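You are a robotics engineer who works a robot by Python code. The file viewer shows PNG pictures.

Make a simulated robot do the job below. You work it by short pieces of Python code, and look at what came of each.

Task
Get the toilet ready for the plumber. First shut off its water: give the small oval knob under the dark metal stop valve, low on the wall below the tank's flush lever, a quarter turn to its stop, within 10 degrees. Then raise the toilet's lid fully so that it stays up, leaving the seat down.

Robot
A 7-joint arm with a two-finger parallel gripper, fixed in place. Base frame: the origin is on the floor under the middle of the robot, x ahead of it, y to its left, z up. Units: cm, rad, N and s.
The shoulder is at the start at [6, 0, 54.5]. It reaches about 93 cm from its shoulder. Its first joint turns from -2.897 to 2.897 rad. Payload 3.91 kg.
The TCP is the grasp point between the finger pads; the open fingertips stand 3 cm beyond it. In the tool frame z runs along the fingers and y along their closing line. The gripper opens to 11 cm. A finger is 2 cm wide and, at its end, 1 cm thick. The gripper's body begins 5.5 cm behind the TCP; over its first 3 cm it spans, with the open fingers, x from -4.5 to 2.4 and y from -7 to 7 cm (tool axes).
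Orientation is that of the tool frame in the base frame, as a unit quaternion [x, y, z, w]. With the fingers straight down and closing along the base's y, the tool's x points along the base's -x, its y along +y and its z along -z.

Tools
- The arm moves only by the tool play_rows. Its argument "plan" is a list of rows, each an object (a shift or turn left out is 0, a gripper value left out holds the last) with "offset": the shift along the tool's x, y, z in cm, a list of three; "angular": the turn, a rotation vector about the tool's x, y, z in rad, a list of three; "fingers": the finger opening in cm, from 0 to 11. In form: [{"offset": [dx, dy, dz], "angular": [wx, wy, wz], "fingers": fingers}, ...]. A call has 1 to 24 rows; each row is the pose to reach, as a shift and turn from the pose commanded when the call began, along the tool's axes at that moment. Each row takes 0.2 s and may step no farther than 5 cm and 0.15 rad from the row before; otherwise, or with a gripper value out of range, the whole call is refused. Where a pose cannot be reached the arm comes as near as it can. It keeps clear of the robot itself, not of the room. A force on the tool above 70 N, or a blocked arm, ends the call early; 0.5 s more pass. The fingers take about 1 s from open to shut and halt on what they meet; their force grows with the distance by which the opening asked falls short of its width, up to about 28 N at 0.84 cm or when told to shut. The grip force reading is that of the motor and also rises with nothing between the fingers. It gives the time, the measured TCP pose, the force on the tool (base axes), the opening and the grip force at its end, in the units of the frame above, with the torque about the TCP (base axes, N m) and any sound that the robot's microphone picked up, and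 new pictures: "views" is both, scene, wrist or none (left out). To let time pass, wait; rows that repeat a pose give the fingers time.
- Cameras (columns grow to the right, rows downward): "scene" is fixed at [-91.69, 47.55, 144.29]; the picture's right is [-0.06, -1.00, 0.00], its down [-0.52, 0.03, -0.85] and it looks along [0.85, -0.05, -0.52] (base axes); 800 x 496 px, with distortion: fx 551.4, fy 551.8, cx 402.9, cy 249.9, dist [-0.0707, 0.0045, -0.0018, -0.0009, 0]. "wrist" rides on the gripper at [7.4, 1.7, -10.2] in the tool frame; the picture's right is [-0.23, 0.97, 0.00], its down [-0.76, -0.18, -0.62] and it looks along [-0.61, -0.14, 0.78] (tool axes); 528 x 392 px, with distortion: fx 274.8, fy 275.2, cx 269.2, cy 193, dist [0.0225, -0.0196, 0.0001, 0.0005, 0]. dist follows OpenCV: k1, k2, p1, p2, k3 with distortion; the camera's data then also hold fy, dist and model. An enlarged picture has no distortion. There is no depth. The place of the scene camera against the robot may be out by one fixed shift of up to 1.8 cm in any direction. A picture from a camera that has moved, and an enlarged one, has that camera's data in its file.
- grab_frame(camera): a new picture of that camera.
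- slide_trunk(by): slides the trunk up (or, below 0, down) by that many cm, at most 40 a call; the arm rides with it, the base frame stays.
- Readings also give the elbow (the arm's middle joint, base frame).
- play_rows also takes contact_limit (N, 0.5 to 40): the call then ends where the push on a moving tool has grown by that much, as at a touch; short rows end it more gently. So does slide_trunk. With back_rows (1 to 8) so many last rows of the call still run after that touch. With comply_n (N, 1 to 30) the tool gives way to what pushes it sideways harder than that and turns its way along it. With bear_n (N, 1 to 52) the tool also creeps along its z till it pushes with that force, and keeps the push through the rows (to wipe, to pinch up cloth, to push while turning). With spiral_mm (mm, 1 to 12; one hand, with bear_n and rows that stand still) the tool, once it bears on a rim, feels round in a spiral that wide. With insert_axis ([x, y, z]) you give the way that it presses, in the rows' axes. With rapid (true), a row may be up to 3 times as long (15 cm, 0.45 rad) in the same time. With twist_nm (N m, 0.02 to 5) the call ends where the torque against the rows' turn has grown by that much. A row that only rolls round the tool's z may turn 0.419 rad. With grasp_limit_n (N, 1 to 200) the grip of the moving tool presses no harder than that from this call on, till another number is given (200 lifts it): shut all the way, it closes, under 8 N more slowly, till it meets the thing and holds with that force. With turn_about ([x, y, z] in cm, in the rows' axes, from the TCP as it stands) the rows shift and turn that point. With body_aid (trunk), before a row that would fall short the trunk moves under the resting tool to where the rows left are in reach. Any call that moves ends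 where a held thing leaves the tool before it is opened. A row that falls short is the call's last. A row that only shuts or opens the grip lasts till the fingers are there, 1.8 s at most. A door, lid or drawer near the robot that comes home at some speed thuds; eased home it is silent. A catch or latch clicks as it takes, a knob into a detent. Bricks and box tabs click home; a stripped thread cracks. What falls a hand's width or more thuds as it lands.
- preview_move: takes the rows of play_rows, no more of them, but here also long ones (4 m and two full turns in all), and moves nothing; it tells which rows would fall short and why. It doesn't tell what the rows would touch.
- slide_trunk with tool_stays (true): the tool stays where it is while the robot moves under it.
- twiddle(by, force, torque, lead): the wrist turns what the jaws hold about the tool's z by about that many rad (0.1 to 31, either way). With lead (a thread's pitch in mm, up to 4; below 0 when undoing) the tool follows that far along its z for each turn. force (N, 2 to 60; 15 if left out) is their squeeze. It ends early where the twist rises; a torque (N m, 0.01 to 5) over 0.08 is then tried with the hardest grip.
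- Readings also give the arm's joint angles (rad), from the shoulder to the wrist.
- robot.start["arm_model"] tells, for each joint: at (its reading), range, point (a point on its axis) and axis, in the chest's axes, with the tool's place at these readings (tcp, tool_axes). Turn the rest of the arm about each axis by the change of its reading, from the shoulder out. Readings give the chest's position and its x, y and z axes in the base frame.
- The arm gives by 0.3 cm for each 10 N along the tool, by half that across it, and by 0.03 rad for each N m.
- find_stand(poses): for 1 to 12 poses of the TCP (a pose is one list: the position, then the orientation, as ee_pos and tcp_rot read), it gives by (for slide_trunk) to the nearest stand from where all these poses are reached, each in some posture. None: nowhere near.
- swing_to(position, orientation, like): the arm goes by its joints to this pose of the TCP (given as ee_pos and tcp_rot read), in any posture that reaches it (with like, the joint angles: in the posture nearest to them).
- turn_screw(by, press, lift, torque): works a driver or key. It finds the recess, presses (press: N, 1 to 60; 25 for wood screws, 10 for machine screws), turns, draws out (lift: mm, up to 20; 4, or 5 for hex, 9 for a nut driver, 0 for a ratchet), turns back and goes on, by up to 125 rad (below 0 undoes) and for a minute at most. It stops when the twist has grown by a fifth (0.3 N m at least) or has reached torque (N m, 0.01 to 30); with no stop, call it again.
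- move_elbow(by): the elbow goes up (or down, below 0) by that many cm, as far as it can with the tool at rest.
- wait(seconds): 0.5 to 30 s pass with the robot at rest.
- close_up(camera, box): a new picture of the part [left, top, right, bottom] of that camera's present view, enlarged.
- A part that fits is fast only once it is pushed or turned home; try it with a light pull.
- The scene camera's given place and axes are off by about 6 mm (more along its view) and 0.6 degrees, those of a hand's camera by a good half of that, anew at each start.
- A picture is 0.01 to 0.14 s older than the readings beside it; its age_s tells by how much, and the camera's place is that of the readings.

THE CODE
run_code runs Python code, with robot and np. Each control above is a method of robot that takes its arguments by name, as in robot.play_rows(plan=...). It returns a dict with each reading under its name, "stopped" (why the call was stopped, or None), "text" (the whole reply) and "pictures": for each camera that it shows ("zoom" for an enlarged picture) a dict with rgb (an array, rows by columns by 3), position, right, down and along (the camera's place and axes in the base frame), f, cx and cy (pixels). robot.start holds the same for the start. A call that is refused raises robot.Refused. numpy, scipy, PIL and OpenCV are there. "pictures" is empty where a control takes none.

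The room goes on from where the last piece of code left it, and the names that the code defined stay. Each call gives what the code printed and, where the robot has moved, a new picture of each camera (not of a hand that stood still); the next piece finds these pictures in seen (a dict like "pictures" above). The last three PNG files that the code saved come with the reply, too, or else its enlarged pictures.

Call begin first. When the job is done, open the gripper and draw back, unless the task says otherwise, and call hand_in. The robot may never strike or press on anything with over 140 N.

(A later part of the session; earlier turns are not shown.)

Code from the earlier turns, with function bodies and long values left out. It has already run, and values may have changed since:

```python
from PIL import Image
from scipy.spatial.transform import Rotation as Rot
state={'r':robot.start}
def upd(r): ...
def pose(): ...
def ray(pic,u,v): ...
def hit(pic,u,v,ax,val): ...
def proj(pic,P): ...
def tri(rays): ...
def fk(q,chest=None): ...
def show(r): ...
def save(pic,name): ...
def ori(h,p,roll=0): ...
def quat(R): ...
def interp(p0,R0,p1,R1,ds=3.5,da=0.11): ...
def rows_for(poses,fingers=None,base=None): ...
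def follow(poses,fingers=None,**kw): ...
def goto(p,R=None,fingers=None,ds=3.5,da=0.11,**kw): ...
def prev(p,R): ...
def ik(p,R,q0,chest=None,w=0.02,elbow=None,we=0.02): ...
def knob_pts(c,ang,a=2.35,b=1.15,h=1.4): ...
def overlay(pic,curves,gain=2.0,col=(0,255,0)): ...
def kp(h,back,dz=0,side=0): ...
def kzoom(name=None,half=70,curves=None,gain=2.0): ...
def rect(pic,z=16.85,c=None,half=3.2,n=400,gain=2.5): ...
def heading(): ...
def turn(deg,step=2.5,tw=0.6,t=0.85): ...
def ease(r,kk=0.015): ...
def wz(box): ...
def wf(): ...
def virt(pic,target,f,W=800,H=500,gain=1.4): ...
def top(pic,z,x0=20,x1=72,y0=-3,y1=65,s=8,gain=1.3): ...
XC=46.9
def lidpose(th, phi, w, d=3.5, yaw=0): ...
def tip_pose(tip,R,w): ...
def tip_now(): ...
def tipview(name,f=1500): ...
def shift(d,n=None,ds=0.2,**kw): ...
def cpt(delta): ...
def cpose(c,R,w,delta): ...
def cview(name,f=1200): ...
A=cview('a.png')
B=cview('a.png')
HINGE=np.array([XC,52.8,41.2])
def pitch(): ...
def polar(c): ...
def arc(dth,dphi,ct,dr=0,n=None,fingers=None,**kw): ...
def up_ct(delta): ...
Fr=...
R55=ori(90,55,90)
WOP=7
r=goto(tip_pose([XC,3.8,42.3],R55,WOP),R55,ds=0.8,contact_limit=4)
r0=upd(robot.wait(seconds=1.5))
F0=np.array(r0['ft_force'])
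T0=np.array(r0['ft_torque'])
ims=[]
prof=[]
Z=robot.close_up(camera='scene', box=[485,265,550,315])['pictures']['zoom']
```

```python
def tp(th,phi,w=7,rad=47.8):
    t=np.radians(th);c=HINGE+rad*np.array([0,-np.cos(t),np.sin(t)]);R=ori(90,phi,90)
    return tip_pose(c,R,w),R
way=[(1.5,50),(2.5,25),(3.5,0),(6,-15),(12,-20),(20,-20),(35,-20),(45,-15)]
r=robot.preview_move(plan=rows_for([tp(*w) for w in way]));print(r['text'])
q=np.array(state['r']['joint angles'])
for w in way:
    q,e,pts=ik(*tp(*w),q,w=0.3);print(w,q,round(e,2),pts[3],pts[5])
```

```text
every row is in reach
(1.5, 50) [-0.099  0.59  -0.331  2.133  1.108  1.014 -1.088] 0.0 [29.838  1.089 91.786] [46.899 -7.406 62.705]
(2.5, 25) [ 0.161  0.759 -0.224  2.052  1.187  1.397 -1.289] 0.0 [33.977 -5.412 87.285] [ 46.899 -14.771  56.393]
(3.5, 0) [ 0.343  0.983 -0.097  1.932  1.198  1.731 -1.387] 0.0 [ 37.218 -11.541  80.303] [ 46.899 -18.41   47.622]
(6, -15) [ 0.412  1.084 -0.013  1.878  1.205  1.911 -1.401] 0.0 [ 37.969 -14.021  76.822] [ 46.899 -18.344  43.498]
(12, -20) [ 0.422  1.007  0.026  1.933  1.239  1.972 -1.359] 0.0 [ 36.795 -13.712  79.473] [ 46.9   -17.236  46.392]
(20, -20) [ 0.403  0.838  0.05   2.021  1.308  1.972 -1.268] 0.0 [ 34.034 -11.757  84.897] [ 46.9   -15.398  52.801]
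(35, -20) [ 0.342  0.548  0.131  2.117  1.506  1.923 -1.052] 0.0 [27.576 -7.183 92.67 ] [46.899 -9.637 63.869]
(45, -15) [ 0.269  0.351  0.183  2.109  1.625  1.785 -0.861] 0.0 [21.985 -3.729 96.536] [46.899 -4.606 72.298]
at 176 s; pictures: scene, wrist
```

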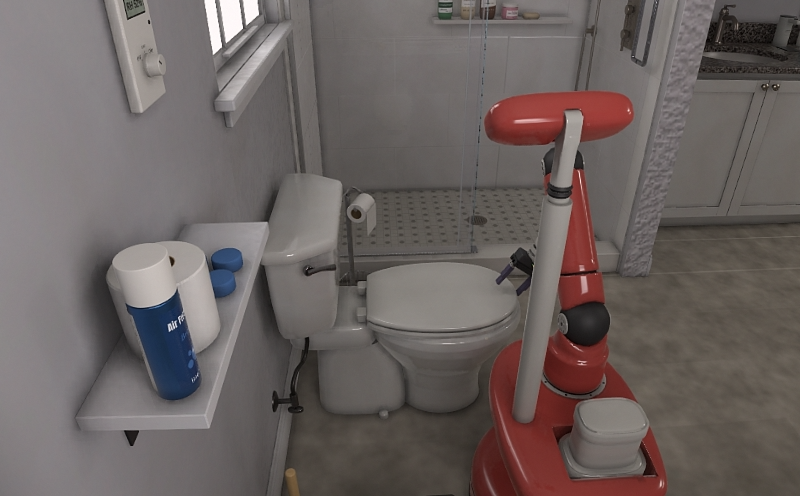

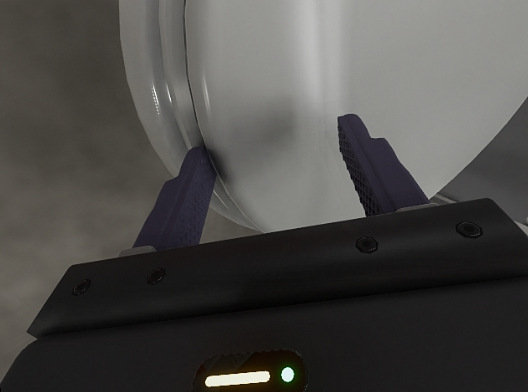

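```python
def arc(dth,dphi,ct,dr=0,n=None,fingers=None,wait=False,**kw):
    p,R=pose();ct=np.array(ct,float);c=p+R@ct;th,rad=polar(c)
    n=n or int(np.ceil(max(abs(dth)/1.5,abs(dphi)/4,1)))
    rows=[]
    for k in range(1,n+1):
        t=np.radians(th+dth*k/n);rr=rad+dr*k/n
        ck=np.array([c[0],HINGE[1]-rr*np.cos(t),HINGE[2]+rr*np.sin(t)])
        Rk=Rot.from_rotvec([-np.radians(dphi*k/n),0,0]).as_matrix()@R
        d={'offset':(R.T@(ck-Rk@ct-p)).tolist(),'angular':Rot.from_matrix(R.T@Rk).as_rotvec().tolist()}
        if fingers is not None: d['fingers']=fingers
        rows.append(d)
    r=upd(robot.play_rows(plan=rows,**kw));st=r['stopped'];txt=r['text']
    for l in txt.split('\n'):
        if 'reach' in l or 'heard' in l: print('  !!',l)
    if wait: r=upd(robot.wait(seconds=0.5))
    p,R=pose();th,rad=polar(p+R@ct);t=np.radians(th)
    F=np.array(r['ft_force'])-F0
    Fr=F@np.array([0,-np.cos(t),np.sin(t)]);Fn=F@np.array([0,np.sin(t),np.cos(t)])
    print(st,'t %.1f th %.1f rad %.2f phi %.1f Fr %.1f Fn %.1f Fx %.1f open %.2f'%(r['clock'],th,rad,pitch(),Fr,Fn,F[0],r['opening']),'q',r['joint angles'])
    return Fr,Fn
def lo_ct(delta=0): return [0,-state['r']['opening']/2-delta,3]
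def fb(Fr,goal=19): return float(np.clip((Fr-goal)*0.035,-.3,.3))
Fr,Fn=arc(0,0,lo_ct(),dr=-0.35)
for i in range(3):
    if Fr>16: break
    Fr,Fn=arc(0,0,lo_ct(),dr=-0.25)
Fr,Fn=arc(1.3,0,lo_ct(),n=3)
snaps=[wf()]
if Fr>12 and Fn<-1.5:
    for dth,dphi in [(0.5,-15),(0.5,-20),(0.7,-20)]:
        Fr,Fn=arc(dth,dphi,lo_ct(),dr=fb(Fr))
        if Fr<10: break
VV=tipview('a.png',1400)
Z=robot.close_up(camera='scene', box=[480,262,550,315])['pictures']['zoom'];save(Z,'b.png')
```

```text
None t 176.9 th -0.0 rad 47.77 phi 55.3 Fr 8.9 Fn -3.1 Fx 0.2 open 7.11 q [-0.155, 0.588, -0.34, 2.149, 1.103, 0.916, -1.054]
None t 177.5 th -0.0 rad 47.77 phi 55.7 Fr 12.7 Fn -3.0 Fx -0.9 open 7.19 q [-0.159, 0.586, -0.34, 2.149, 1.1, 0.909, -1.049]
None t 177.9 th -0.1 rad 47.64 phi 55.8 Fr 16.0 Fn -2.3 Fx -1.2 open 7.23 q [-0.162, 0.586, -0.342, 2.149, 1.1, 0.904, -1.044]
None t 178.8 th 1.4 rad 47.71 phi 56.2 Fr 17.4 Fn -4.5 Fx 1.2 open 7.28 q [-0.173, 0.557, -0.349, 2.152, 1.077, 0.909, -1.014]
None t 180.1 th 1.6 rad 47.55 phi 41.1 Fr 12.6 Fn -4.9 Fx 1.6 open 7.17 q [0.007, 0.635, -0.283, 2.121, 1.162, 1.14, -1.185]
None t 181.5 th 2.1 rad 46.96 phi 20.8 Fr 6.4 Fn -6.2 Fx 0.1 open 7.09 q [0.195, 0.796, -0.187, 2.046, 1.21, 1.438, -1.321]
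at 181 s; pictures: scene, wrist, a.png, b.png
```

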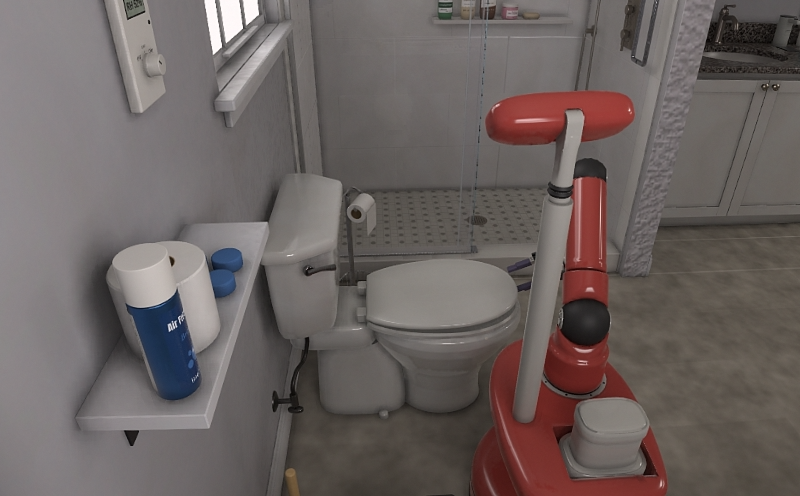

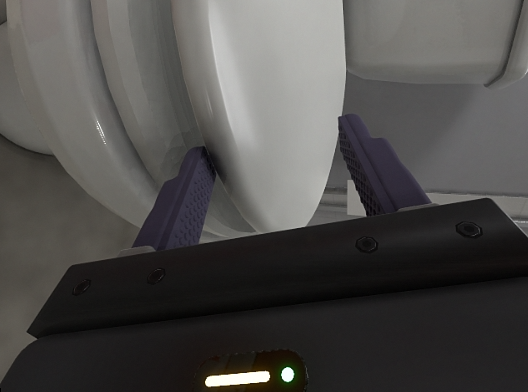

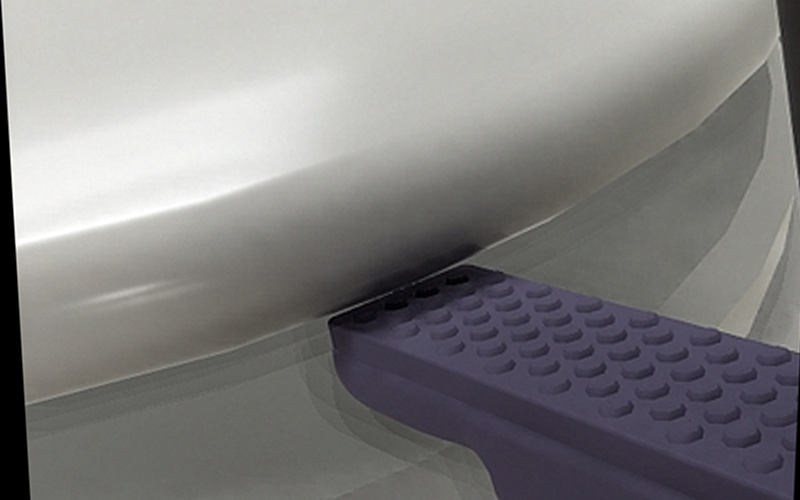

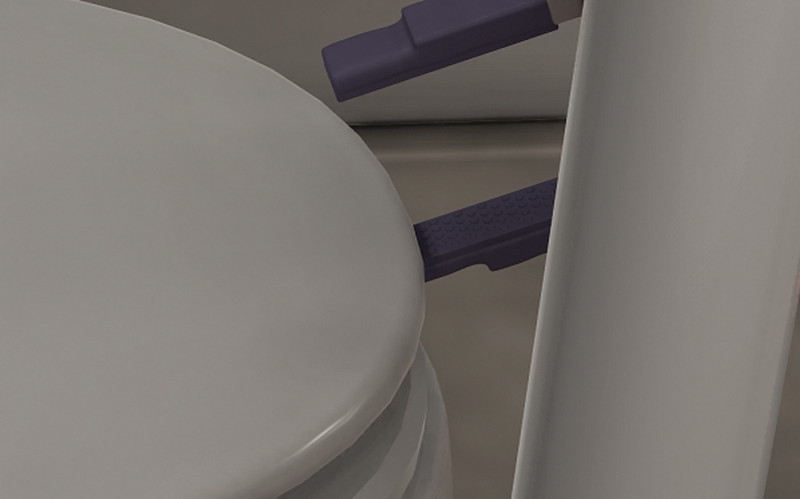

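```python
Fr,Fn=arc(0.7,-10,lo_ct(),dr=-0.7,n=4)
if Fr<20: Fr,Fn=arc(0.5,-6,lo_ct(),dr=-1.2,n=4)
if Fr<20: Fr,Fn=arc(0.3,0,lo_ct(),dr=-1.5,n=4,wait=True)
VV=tipview('a.png',1000)
Z=robot.close_up(camera='scene', box=[460,250,560,330])['pictures']['zoom'];save(Z,'b.png')
```

```text
None t 182.5 th 3.0 rad 46.25 phi 10.1 Fr 4.0 Fn -4.4 Fx 0.1 open 7.08 q [0.251, 0.881, -0.145, 2.011, 1.234, 1.585, -1.37]
None t 183.6 th 3.5 rad 45.05 phi 4.1 Fr 5.0 Fn -4.9 Fx 0.2 open 7.06 q [0.274, 0.929, -0.101, 1.993, 1.248, 1.646, -1.391]
None t 185.2 th 3.7 rad 43.59 phi 4.0 Fr 3.0 Fn -5.2 Fx 0.4 open 7.05 q [0.257, 0.923, -0.084, 2.012, 1.272, 1.627, -1.395]
at 185 s; pictures: scene, wrist, a.png, b.png
```

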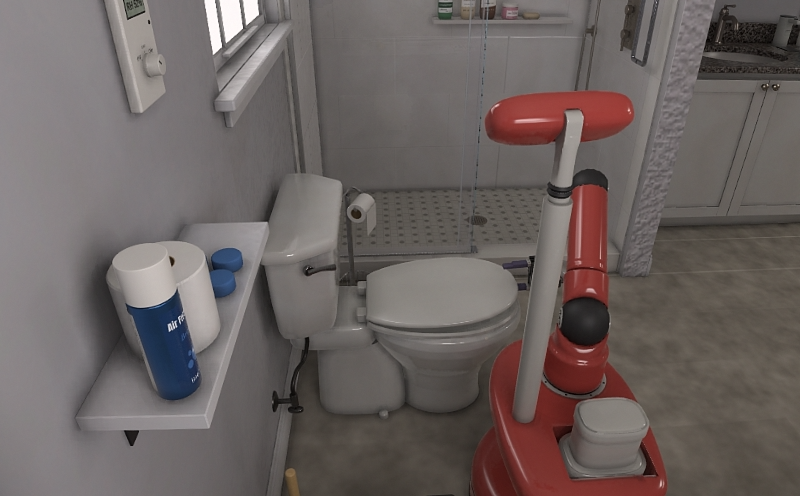

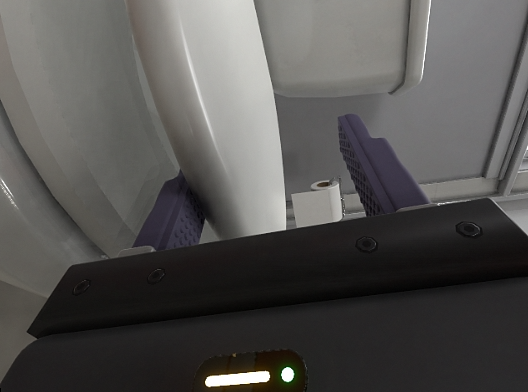

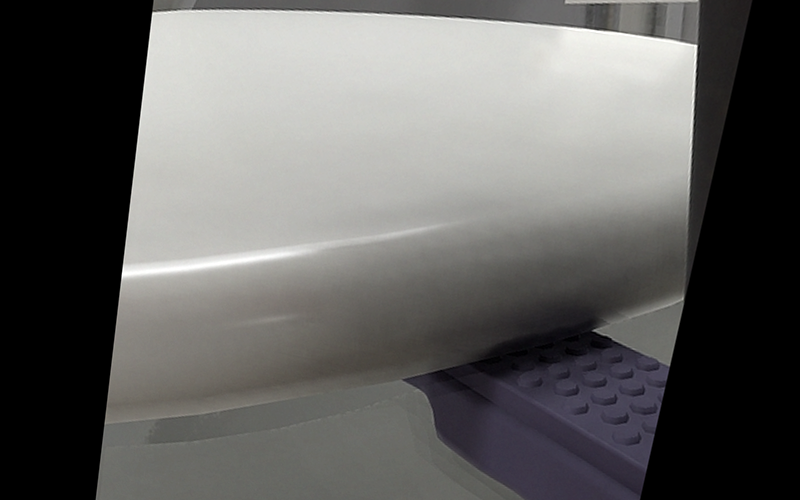

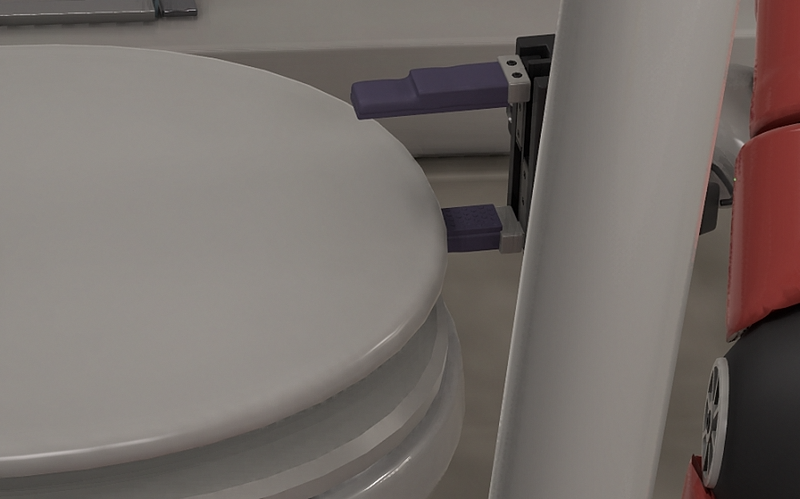

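```python
Fr,Fn=arc(16,2,lo_ct(),wait=True)
if abs(Fr)<15: Fr,Fn=arc(15,6,lo_ct(),wait=True)
if abs(Fr)<15: Fr,Fn=arc(15,9,lo_ct(),wait=True)
Z=robot.close_up(camera='scene', box=[340,150,560,340])['pictures']['zoom'];save(Z,'b.png')
q=np.array(state['r']['joint angles'])
for th,phi,yaw in [(65,30,0),(80,42,0),(90,50,0),(100,55,0),(100,50,0),(80,45,15),(90,55,20),(100,60,25),(100,65,30)]:
    p,R=lidpose(th,phi,5,d=4.5,yaw=yaw)
    q2,e,pts=ik(p,R,q,w=0.3);print(th,phi,yaw,p,R[:,2],q2,round(e,2))
```

```text
None t 188.3 th 20.0 rad 43.51 phi 5.9 Fr -1.5 Fn -4.9 Fx 0.6 open 7.05 q [0.199, 0.593, -0.08, 2.11, 1.307, 1.628, -1.157]
None t 191.2 th 34.9 rad 43.56 phi 11.9 Fr -0.7 Fn -3.6 Fx 0.1 open 7.04 q [0.093, 0.305, -0.042, 2.093, 1.344, 1.517, -0.833]
None t 194.2 th 49.8 rad 43.58 phi 20.9 Fr -0.1 Fn -3.4 Fx 1.3 open 7.01 q [-0.061, 0.131, 0.04, 1.934, 1.286, 1.309, -0.438]
65 30 0 [46.9   32.959 83.577] [ 0.     0.866 -0.5  ] [-0.249  0.151  0.123  1.686  1.091  1.118 -0.054] 0.0
80 42 0 [46.9   44.4   87.244] [ 0.     0.743 -0.669] [-0.623  0.332 -0.004  1.233  0.734  1.13   0.45 ] 0.01
90 50 0 [46.9   52.387 88.005] [ 0.     0.643 -0.766] [-0.871  0.603 -0.253  0.733  0.675  1.358  0.708] 0.02
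100 55 0 [46.9   60.183 87.409] [ 0.     0.574 -0.819] [-0.918  0.897 -0.402  0.216  0.756  1.519  0.921] 2.32
100 50 0 [46.9   59.842 87.423] [ 0.     0.643 -0.766] [-0.898  0.896 -0.377  0.221  0.792  1.476  0.904] 1.16
80 45 15 [45.893 44.626 87.137] [ 0.212  0.702 -0.68 ] [-0.681  0.226  0.031  1.378  0.532  0.876  0.443] 0.01
90 55 20 [45.569 52.727 87.757] [ 0.28   0.574 -0.77 ] [-1.056  0.457 -0.31   0.986  0.369  1.062  0.641] 0.01
100 60 25 [45.25  60.457 87.005] [ 0.324  0.512 -0.795] [-1.112  0.817 -0.571  0.382  0.521  1.343  0.703] 0.05
100 65 30 [44.954 60.763 86.78 ] [ 0.41   0.442 -0.798] [-1.144  0.862 -0.655  0.304  0.471  1.385  0.72 ] 0.09
at 194 s; pictures: scene, wrist, b.png
```

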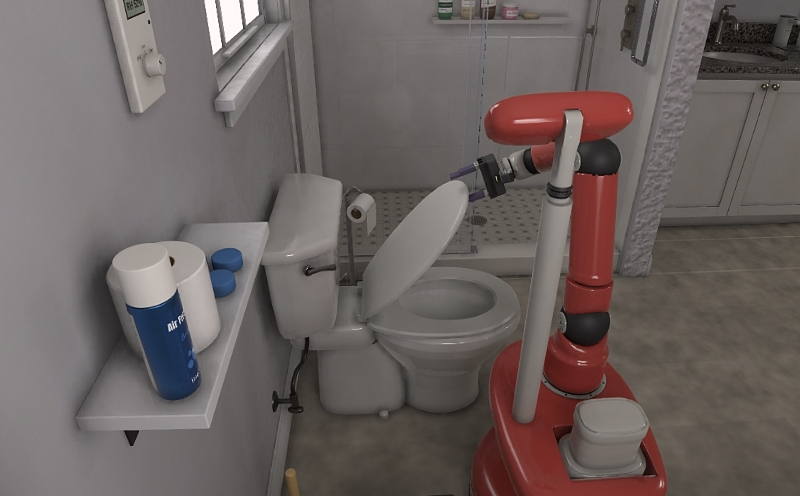

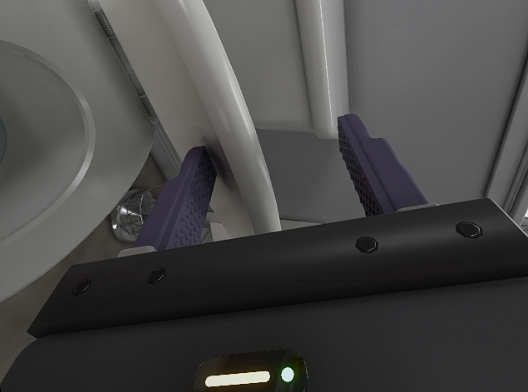

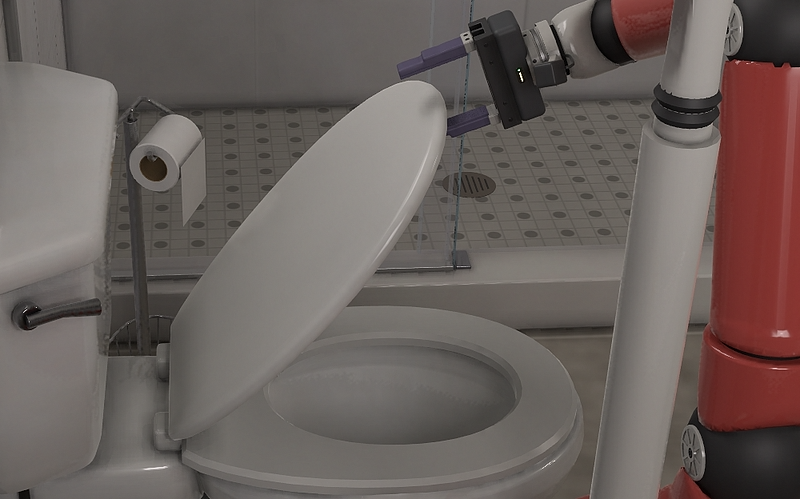

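```python
def edge_marks(th,rad,nn):
    t=np.radians(th);er=np.array([0,-np.cos(t),np.sin(t)]);en=np.array([0,np.sin(t),np.cos(t)])
    xs=np.linspace(-9,9,19)
    return np.array([HINGE+np.array([x,0,0])+er*(rad-x*x/(2*13.5))+en*nn for x in xs])
def depth_pic(name):
    W=wf();th,rad=polar(tip_now())
    Z=wz([130,60,370,250])
    im=overlay(Z,[edge_marks(th,47.8,0.3),edge_marks(th,47.8,1.3)],1.5)
    Image.fromarray(im).save(name)
depth_pic('a.png')
YAW=0
def Rlid(th,phi,yaw):
    t=np.radians(th);en=np.array([0,np.sin(t),np.cos(t)])
    return Rot.from_rotvec(en*np.radians(-yaw)).as_matrix()@ori(90,phi,90)
def carry(th1,phi1,yaw1,rad1=43.5,w1=None,dstep=1.5,**kw):
    global PHI,YAW
    th0,rad0=polar(tip_now());w0=WCMD;w1_=w0 if w1 is None else w1
    n=int(min(24,np.ceil(max(abs(th1-th0)/dstep,abs(phi1-PHI)/3,abs(yaw1-YAW)/3,abs(w1_-w0)/0.4,1))))
    poses=[];ws=[]
    for k in range(1,n+1):
        s=k/n;th=th0+(th1-th0)*s;t=np.radians(th);w=w0+(w1_-w0)*s
        R=Rlid(th,PHI+(phi1-PHI)*s,YAW+(yaw1-YAW)*s)
        c=HINGE+(rad0+(rad1-rad0)*s)*np.array([0,-np.cos(t),np.sin(t)])
        poses.append((tip_pose(c,R,w),R));ws.append(w)
    rows=rows_for(poses)
    if w1 is not None:
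        for d,w in zip(rows,ws): d['fingers']=float(w)
    pv=robot.preview_move(plan=rows)['text']
    if 'every row' not in pv: print(pv);return None
    r=upd(robot.play_rows(plan=rows,**kw));st=r['stopped']
    for l in r['text'].split('\n'):
        if 'reach' in l or 'heard' in l: print('  !!',l)
    r=upd(robot.wait(seconds=0.8))
    for l in r['text'].split('\n'):
        if 'heard' in l: print('  !!',l)
    PHI,YAW=phi1,yaw1;globals()['WCMD']=w1_
    th,rad=polar(tip_now());t=np.radians(th);F=np.array(r['ft_force'])-F0
    Fr=F@np.array([0,-np.cos(t),np.sin(t)]);Fn=F@np.array([0,np.sin(t),np.cos(t)])
    print(st,'t %.1f th %.1f rad %.2f Fr %.1f Fn %.1f Fx %.1f open %.2f grip %.1f'%(r['clock'],th,rad,Fr,Fn,F[0],r['opening'],r['grip_force']),'q',r['joint angles'])
    return Fr,Fn
PHI=pitch();WCMD=7.0
print(carry(63,32,8))
print(carry(75,42,16))
depth_pic('b.png')
Z=robot.close_up(camera='scene', box=[320,120,540,340])['pictures']['zoom'];save(Z,'c.png')
```

```text
None t 197.1 th 63.3 rad 43.56 Fr -0.9 Fn -1.6 Fx 1.3 open 7.02 grip 0.6 q [-0.232, 0.061, 0.154, 1.752, 1.065, 0.998, -0.086]
(np.float64(-0.8904083456244356), np.float64(-1.567537233383104))
None t 200.5 th 74.7 rad 43.49 Fr 0.1 Fn -0.5 Fx 1.3 open 7.01 grip 0.3 q [-0.438, 0.143, 0.236, 1.496, 0.599, 0.824, 0.353]
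(np.float64(0.1316775125796203), np.float64(-0.48234949225726764))
at 201 s; pictures: scene, wrist, a.png, b.png, c.png
```

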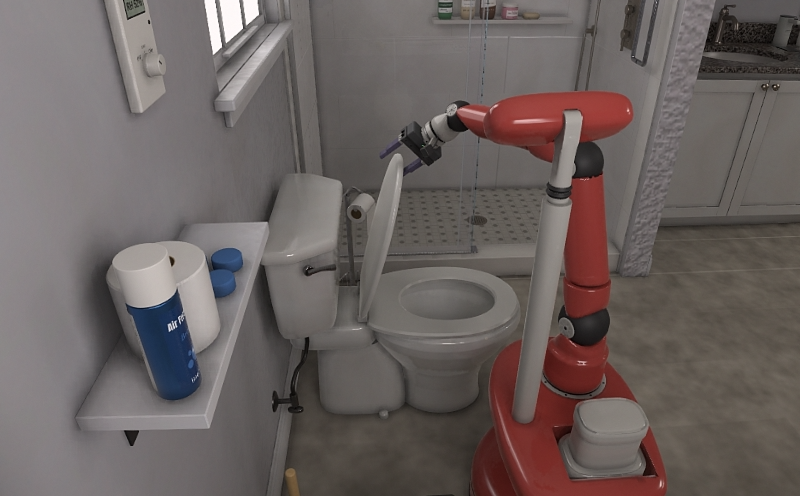

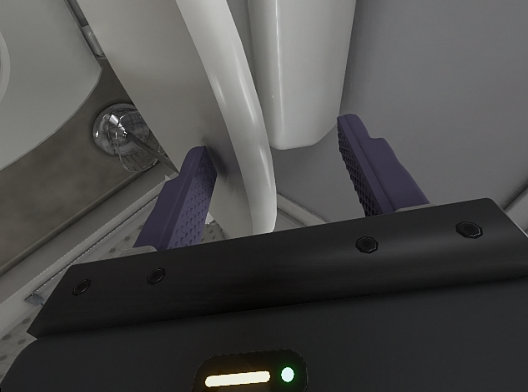

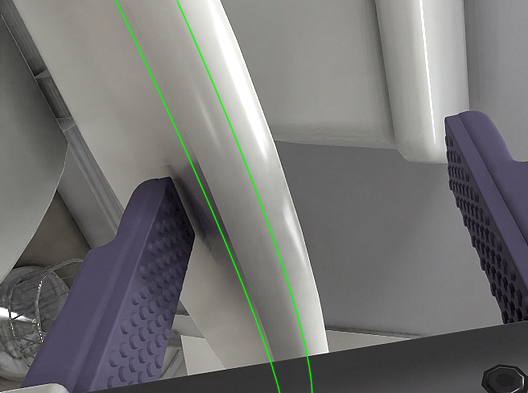

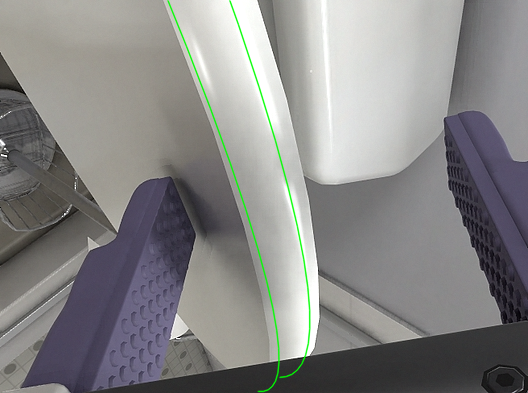

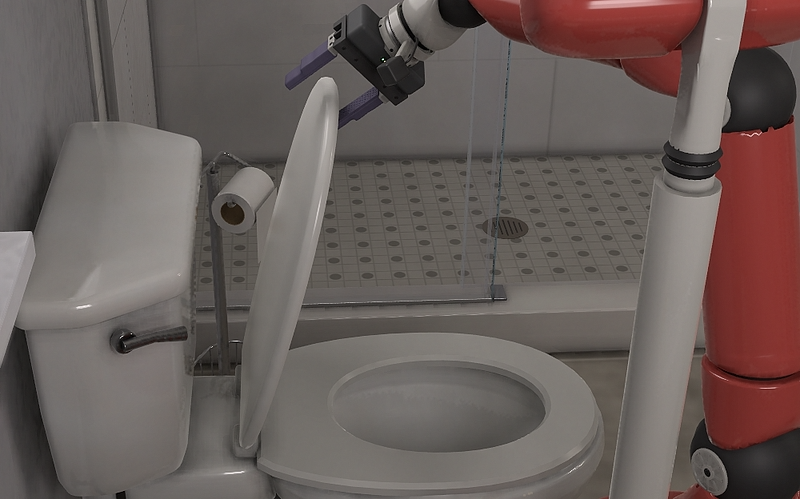

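```python
print(carry(80,45,19,w1=5.0,dstep=1))
print(carry(87,50,22,dstep=0.8,contact_limit=6))
depth_pic('b.png')
Z=robot.close_up(camera='scene', box=[290,120,510,340])['pictures']['zoom'];save(Z,'c.png')
```

```text
None t 203.2 th 80.1 rad 43.37 Fr -0.4 Fn -0.8 Fx -0.1 open 5.01 grip 0.0 q [-0.538, 0.197, 0.237, 1.414, 0.41, 0.789, 0.497]
(np.float64(-0.3720561423886266), np.float64(-0.7756121626888621))
None t 206.6 th 86.9 rad 43.64 Fr -1.3 Fn -1.1 Fx 0.8 open 5.02 grip 0.1 q [-0.703, 0.328, 0.201, 1.18, 0.157, 0.883, 0.693]
(np.float64(-1.3446520883524258), np.float64(-1.073271056765))
at 207 s; pictures: scene, wrist, b.png, c.png
```

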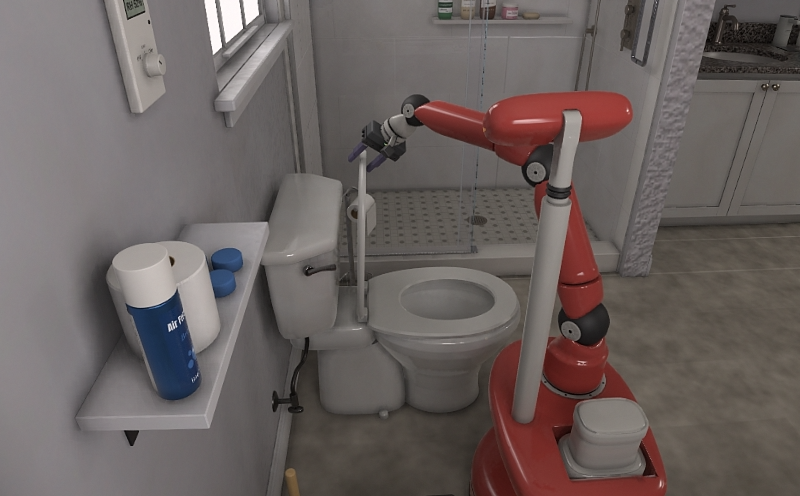

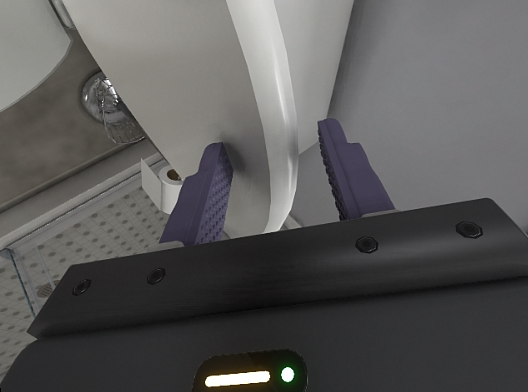

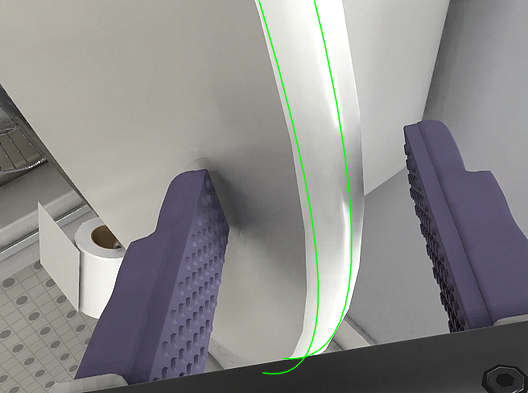

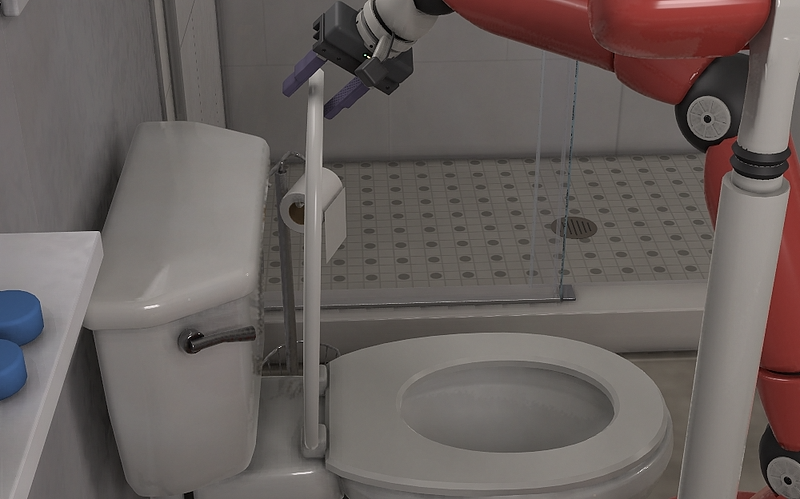

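```python
for th,phi,yaw in [(90.5,52,24),(93,53,25),(95.5,54,26)]:
    o=carry(th,phi,yaw,dstep=0.5,contact_limit=4)
    if o is None or o[1]<-3 or abs(polar(tip_now())[0]-th)>0.7: break
depth_pic('b.png')
Z=robot.close_up(camera='scene', box=[280,130,450,340])['pictures']['zoom'];save(Z,'c.png')
```

```text
None t 209.5 th 90.6 rad 43.44 Fr -0.2 Fn -1.3 Fx 0.4 open 5.02 grip 0.1 q [-0.777, 0.401, 0.18, 1.07, 0.07, 0.915, 0.745]
None t 211.7 th 93.1 rad 43.38 Fr -0.8 Fn -0.6 Fx -0.2 open 5.02 grip 0.1 q [-0.822, 0.452, 0.168, 0.986, 0.024, 0.955, 0.771]
stopped in row 2: the force on the tool changed by as much as was asked; the commanded pose now lies on the row's line, as far along as the tool got t 213.5 th 92.8 rad 43.45 Fr -0.3 Fn -1.0 Fx -0.3 open 5.02 grip 0.5 q [-0.827, 0.456, 0.164, 0.981, 0.016, 0.958, 0.773]
at 213 s; pictures: scene, wrist, b.png, c.png
```

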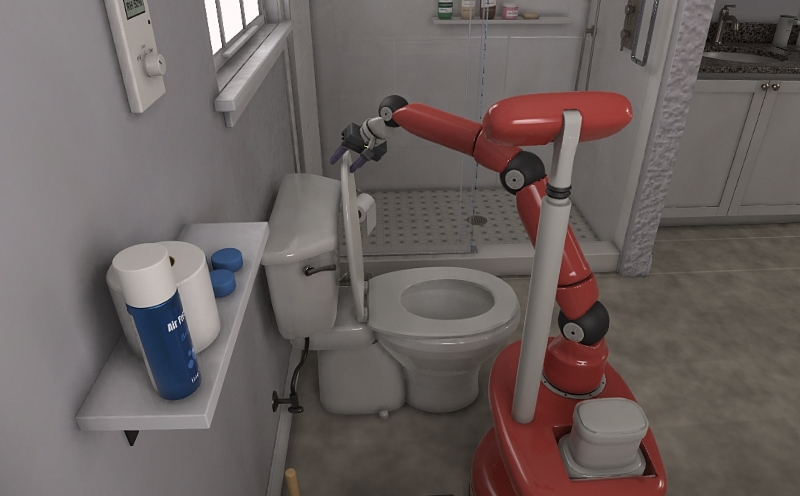

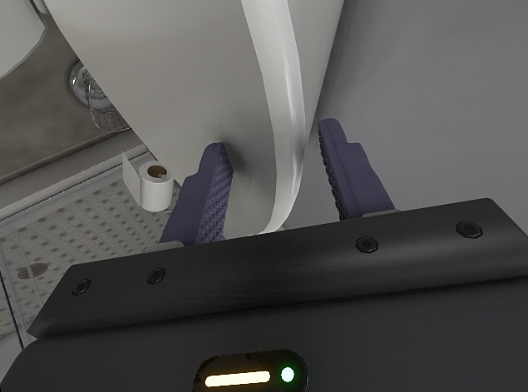

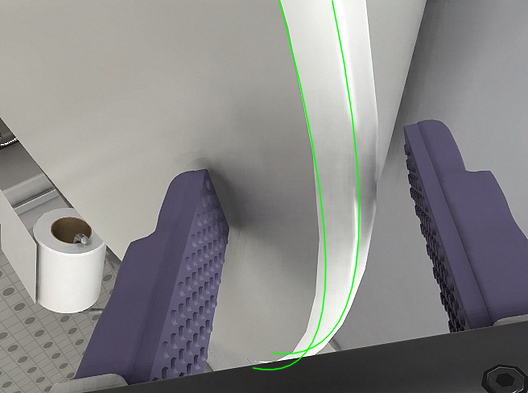

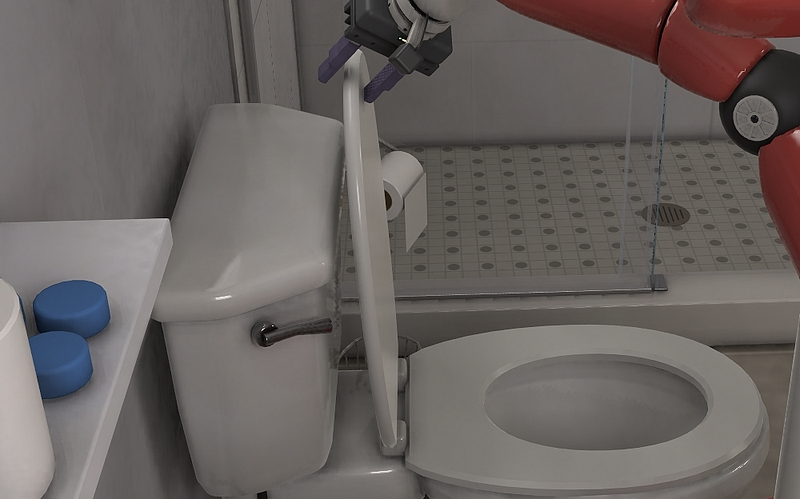

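```python
print(tip_now())
r=shift([0,0.2,0],n=1)
r=shift([0,0.15,0],n=1)
if (np.array(r['ft_force'])-F0)[1]>-4: r=shift([0,0.15,0],n=1)
print(polar(tip_now()))
Z=robot.close_up(camera='scene', box=[300,140,400,240])['pictures']['zoom'];save(Z,'c.png')
```

```text
[46.853 54.919 84.596]
None | tip [46.863 54.933 84.598] F [-1.5 -6.   0.4] T [-0.16  0.04 -0.09] open 5.06
None | tip [46.904 55.034 84.61 ] F [-3.6 -9.8 -0.2] T [-0.3   0.09 -0.22] open 5.15
(np.float64(92.94608926395688), np.float64(43.46727530928435))
at 215 s; pictures: scene, wrist, c.png
```

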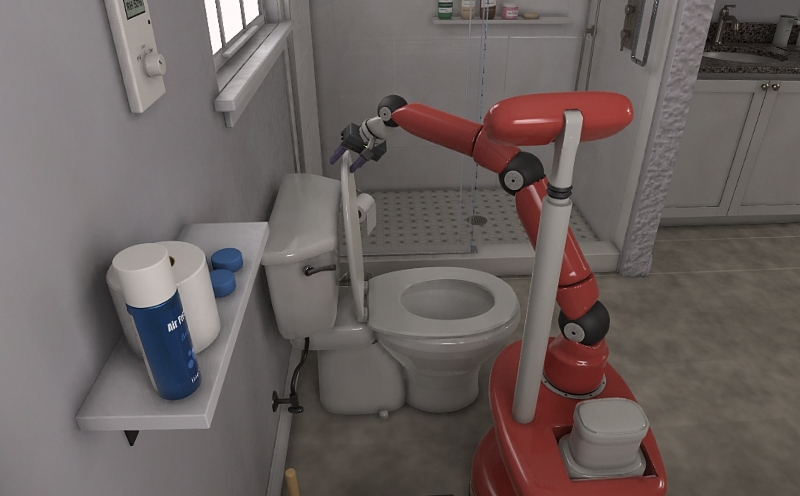

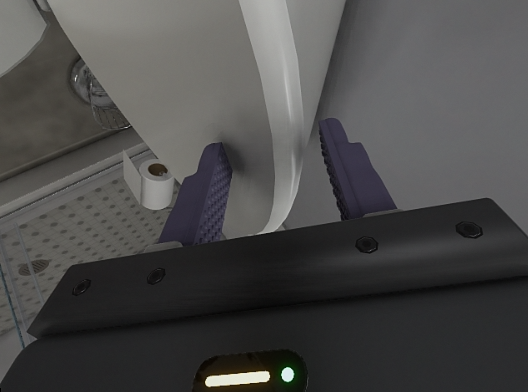

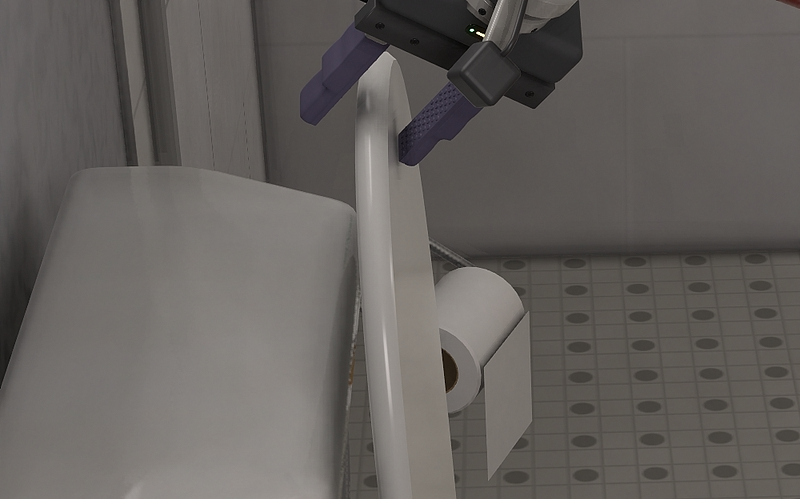

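```python
r=shift([0,-0.5,0],n=3)
r=upd(robot.play_rows(plan=[{'fingers':5.5},{'fingers':6.2},{'fingers':7},{'fingers':8}]));print(r['text'])
r=upd(robot.wait(seconds=3));print(r['text'])
Z=robot.close_up(camera='scene', box=[300,140,400,240])['pictures']['zoom'];save(Z,'c.png')
```

```text
None | tip [46.912 55.148 84.666] F [-0.6 -2.1 -0.2] T [-0.02 -0.02 -0.09] open 5.03
clock: 217.8
ee_pos: [45.23, 55.07, 88.0]
tcp_rot: [-0.083, 0.926, 0.306, 0.205]
ft_force: [-0.1, -0.4, -0.3]
mean force: [0.15, -0.12, -0.04]
ft_torque: [0.05, 0.0, 0.01]
opening: 8.03
grip_force: 0.0
joint angles: [-0.827, 0.454, 0.166, 0.984, 0.014, 0.956, 0.766]
elbow: [18.84, 14.95, 95.0]
joints allow a turn about the tool's z of: [2.443, -4.014]
trunk travel left (down, up): [-18.3, 0.7]
chest position: [0.16, 0.19, 62.78]
chest axes: [[1.0, 0.0, -0.0015], [0.0, 1.0, -0.0035], [0.0015, 0.0035, 1.0]]
clock: 220.8
ee_pos: [45.23, 55.08, 87.99]
tcp_rot: [-0.083, 0.926, 0.306, 0.205]
ft_force: [0.1, -1.3, 0.1]
mean force: [0.09, 0.09, -0.08]
ft_torque: [-0.01, 0.03, 0.0]
opening: 8.03
grip_force: 0.1
joint angles: [-0.827, 0.454, 0.166, 0.984, 0.014, 0.956, 0.766]
elbow: [18.84, 14.95, 95.0]
trunk travel left (down, up): [-18.3, 0.7]
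chest position: [0.17, 0.19, 62.78]
chest axes: [[1.0, 0.0, -0.0015], [0.0, 1.0, -0.0035], [0.0015, 0.0035, 1.0]]
at 221 s; pictures: scene, wrist, c.png
```

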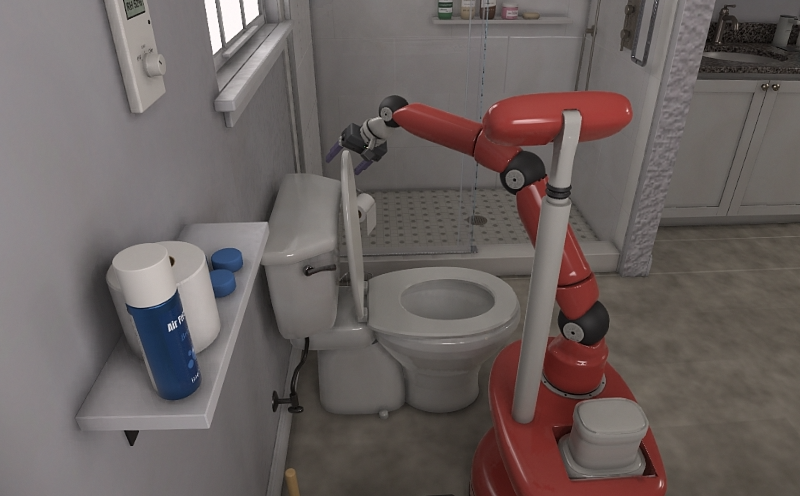

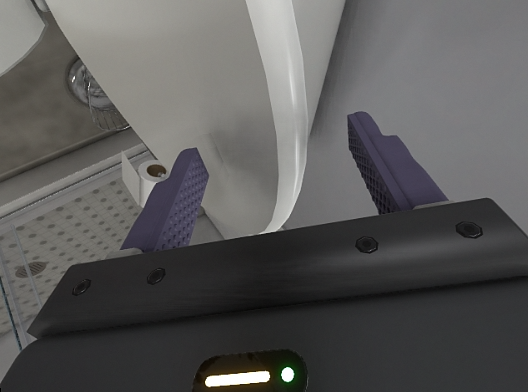

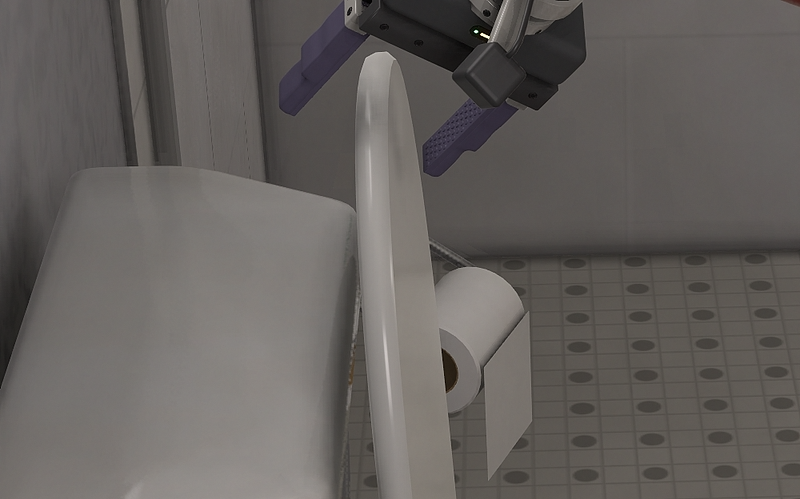

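```python
r=upd(robot.play_rows(plan=[{'fingers':9.5},{'fingers':11},{'fingers':11}]))
p,R=pose()
prev(p-R[:,2]*9,R)
r=goto(p-R[:,2]*9,R,ds=1.2,contact_limit=5);show(r)
if not r['stopped']:
    p,R=pose()
    r=goto(p+np.array([-3,-14,0.5]),R,ds=2);show(r)
    r=goto([38,18,88],ori(70,65,45));show(r)
    r=upd(robot.wait(seconds=10));print(r['text'])
Z=robot.close_up(camera='scene', box=[250,130,550,440])['pictures']['zoom'];save(Z,'a.png')
Z=robot.close_up(camera='scene', box=[262,380,322,425])['pictures']['zoom'];Image.fromarray(overlay(Z,[],1.8)).save('b.png')
Z=robot.close_up(camera='scene', box=[300,140,400,240])['pictures']['zoom'];save(Z,'c.png')
```

```text
every row is in reach
stopped: None
  clock 226.0
  ee_pos [42.35, 49.81, 94.71]
  tcp_rot [-0.083, 0.927, 0.305, 0.204]
  ft_force [0.4, 0.1, 0.1]
  ft_torque [0.01, 0.04, 0.02]
  opening 11.0
  grip_force 0.0
  joint angles [-0.789, 0.312, 0.173, 0.998, 0.045, 1.087, 0.752]
  elbow [16.19, 11.12, 97.44]
  chest position [0.15, 0.17, 62.78]
stopped: None
  clock 228.1
  ee_pos [39.27, 35.66, 95.23]
  tcp_rot [-0.081, 0.927, 0.305, 0.204]
  ft_force [0.5, -1.1, -0.9]
  ft_torque [0.01, 0.0, 0.01]
  opening 11.0
  grip_force 0.1
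  joint angles [-0.597, -0.052, 0.113, 1.445, 0.286, 1.045, 0.483]
  elbow [7.26, 1.44, 100.35]
  chest position [0.06, 0.15, 62.79]
stopped: None
  clock 229.8
  ee_pos [37.96, 18.05, 87.74]
  tcp_rot [-0.213, 0.952, 0.184, 0.117]
  ft_force [0.1, -0.2, -0.2]
  ft_torque [-0.03, -0.07, -0.04]
  opening 11.0
  grip_force 0.1
  joint angles [-0.473, -0.202, -0.12, 1.7, 0.314, 1.358, -0.108]
  elbow [2.91, -2.17, 100.47]
  chest position [0.06, 0.11, 62.79]
clock: 239.8
ee_pos: [37.95, 18.09, 87.76]
tcp_rot: [-0.212, 0.953, 0.183, 0.117]
ft_force: [0.4, 0.5, -0.4]
mean force: [0.03, 0.02, -0.05]
ft_torque: [-0.03, 0.0, -0.01]
opening: 11.0
grip_force: 0.1
joint angles: [-0.475, -0.202, -0.119, 1.7, 0.314, 1.358, -0.106]
elbow: [2.91, -2.17, 100.47]
trunk travel left (down, up): [-18.3, 0.7]
chest position: [0.05, 0.11, 62.79]
chest axes: [[1.0, 0.0, -0.0005], [0.0, 1.0, -0.0014], [0.0005, 0.0014, 1.0]]
at 240 s; pictures: scene, wrist, a.png, b.png, c.png
```

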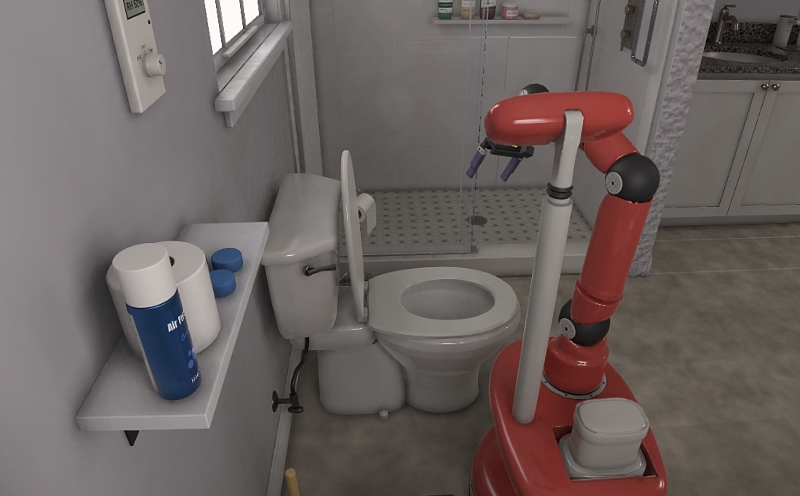

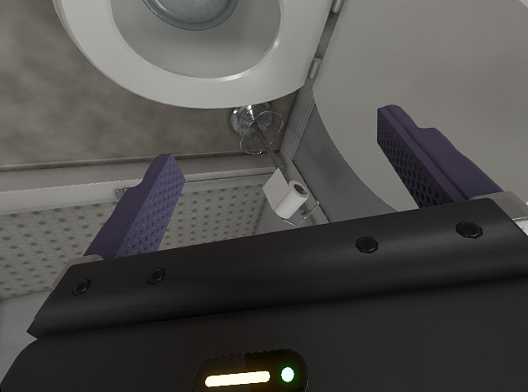

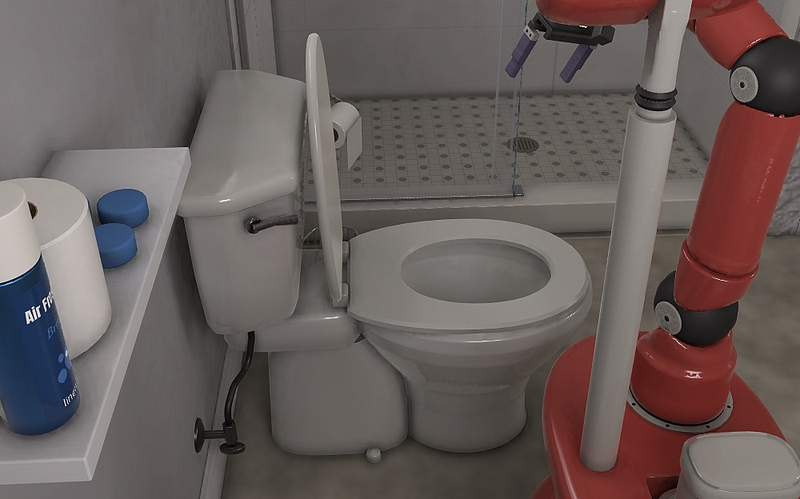

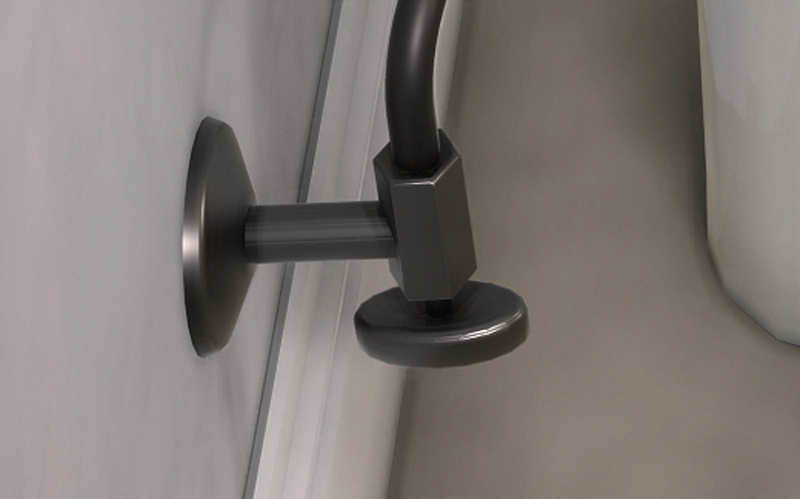

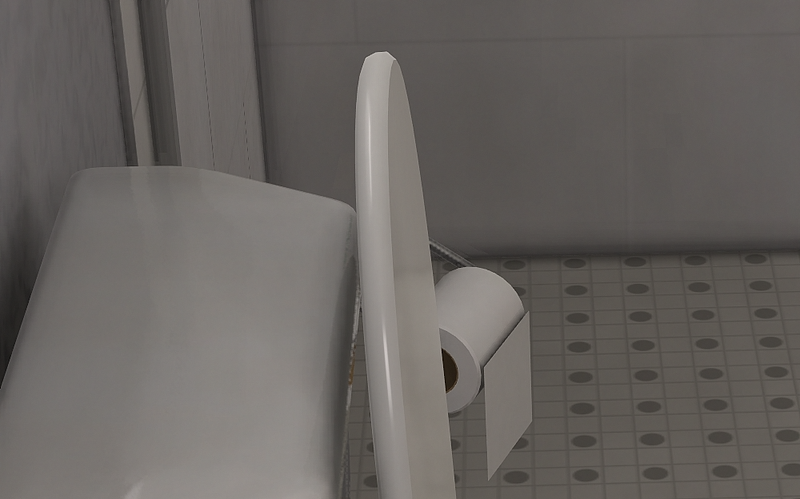

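Request:
hand_in()

```text
Handed in.
```

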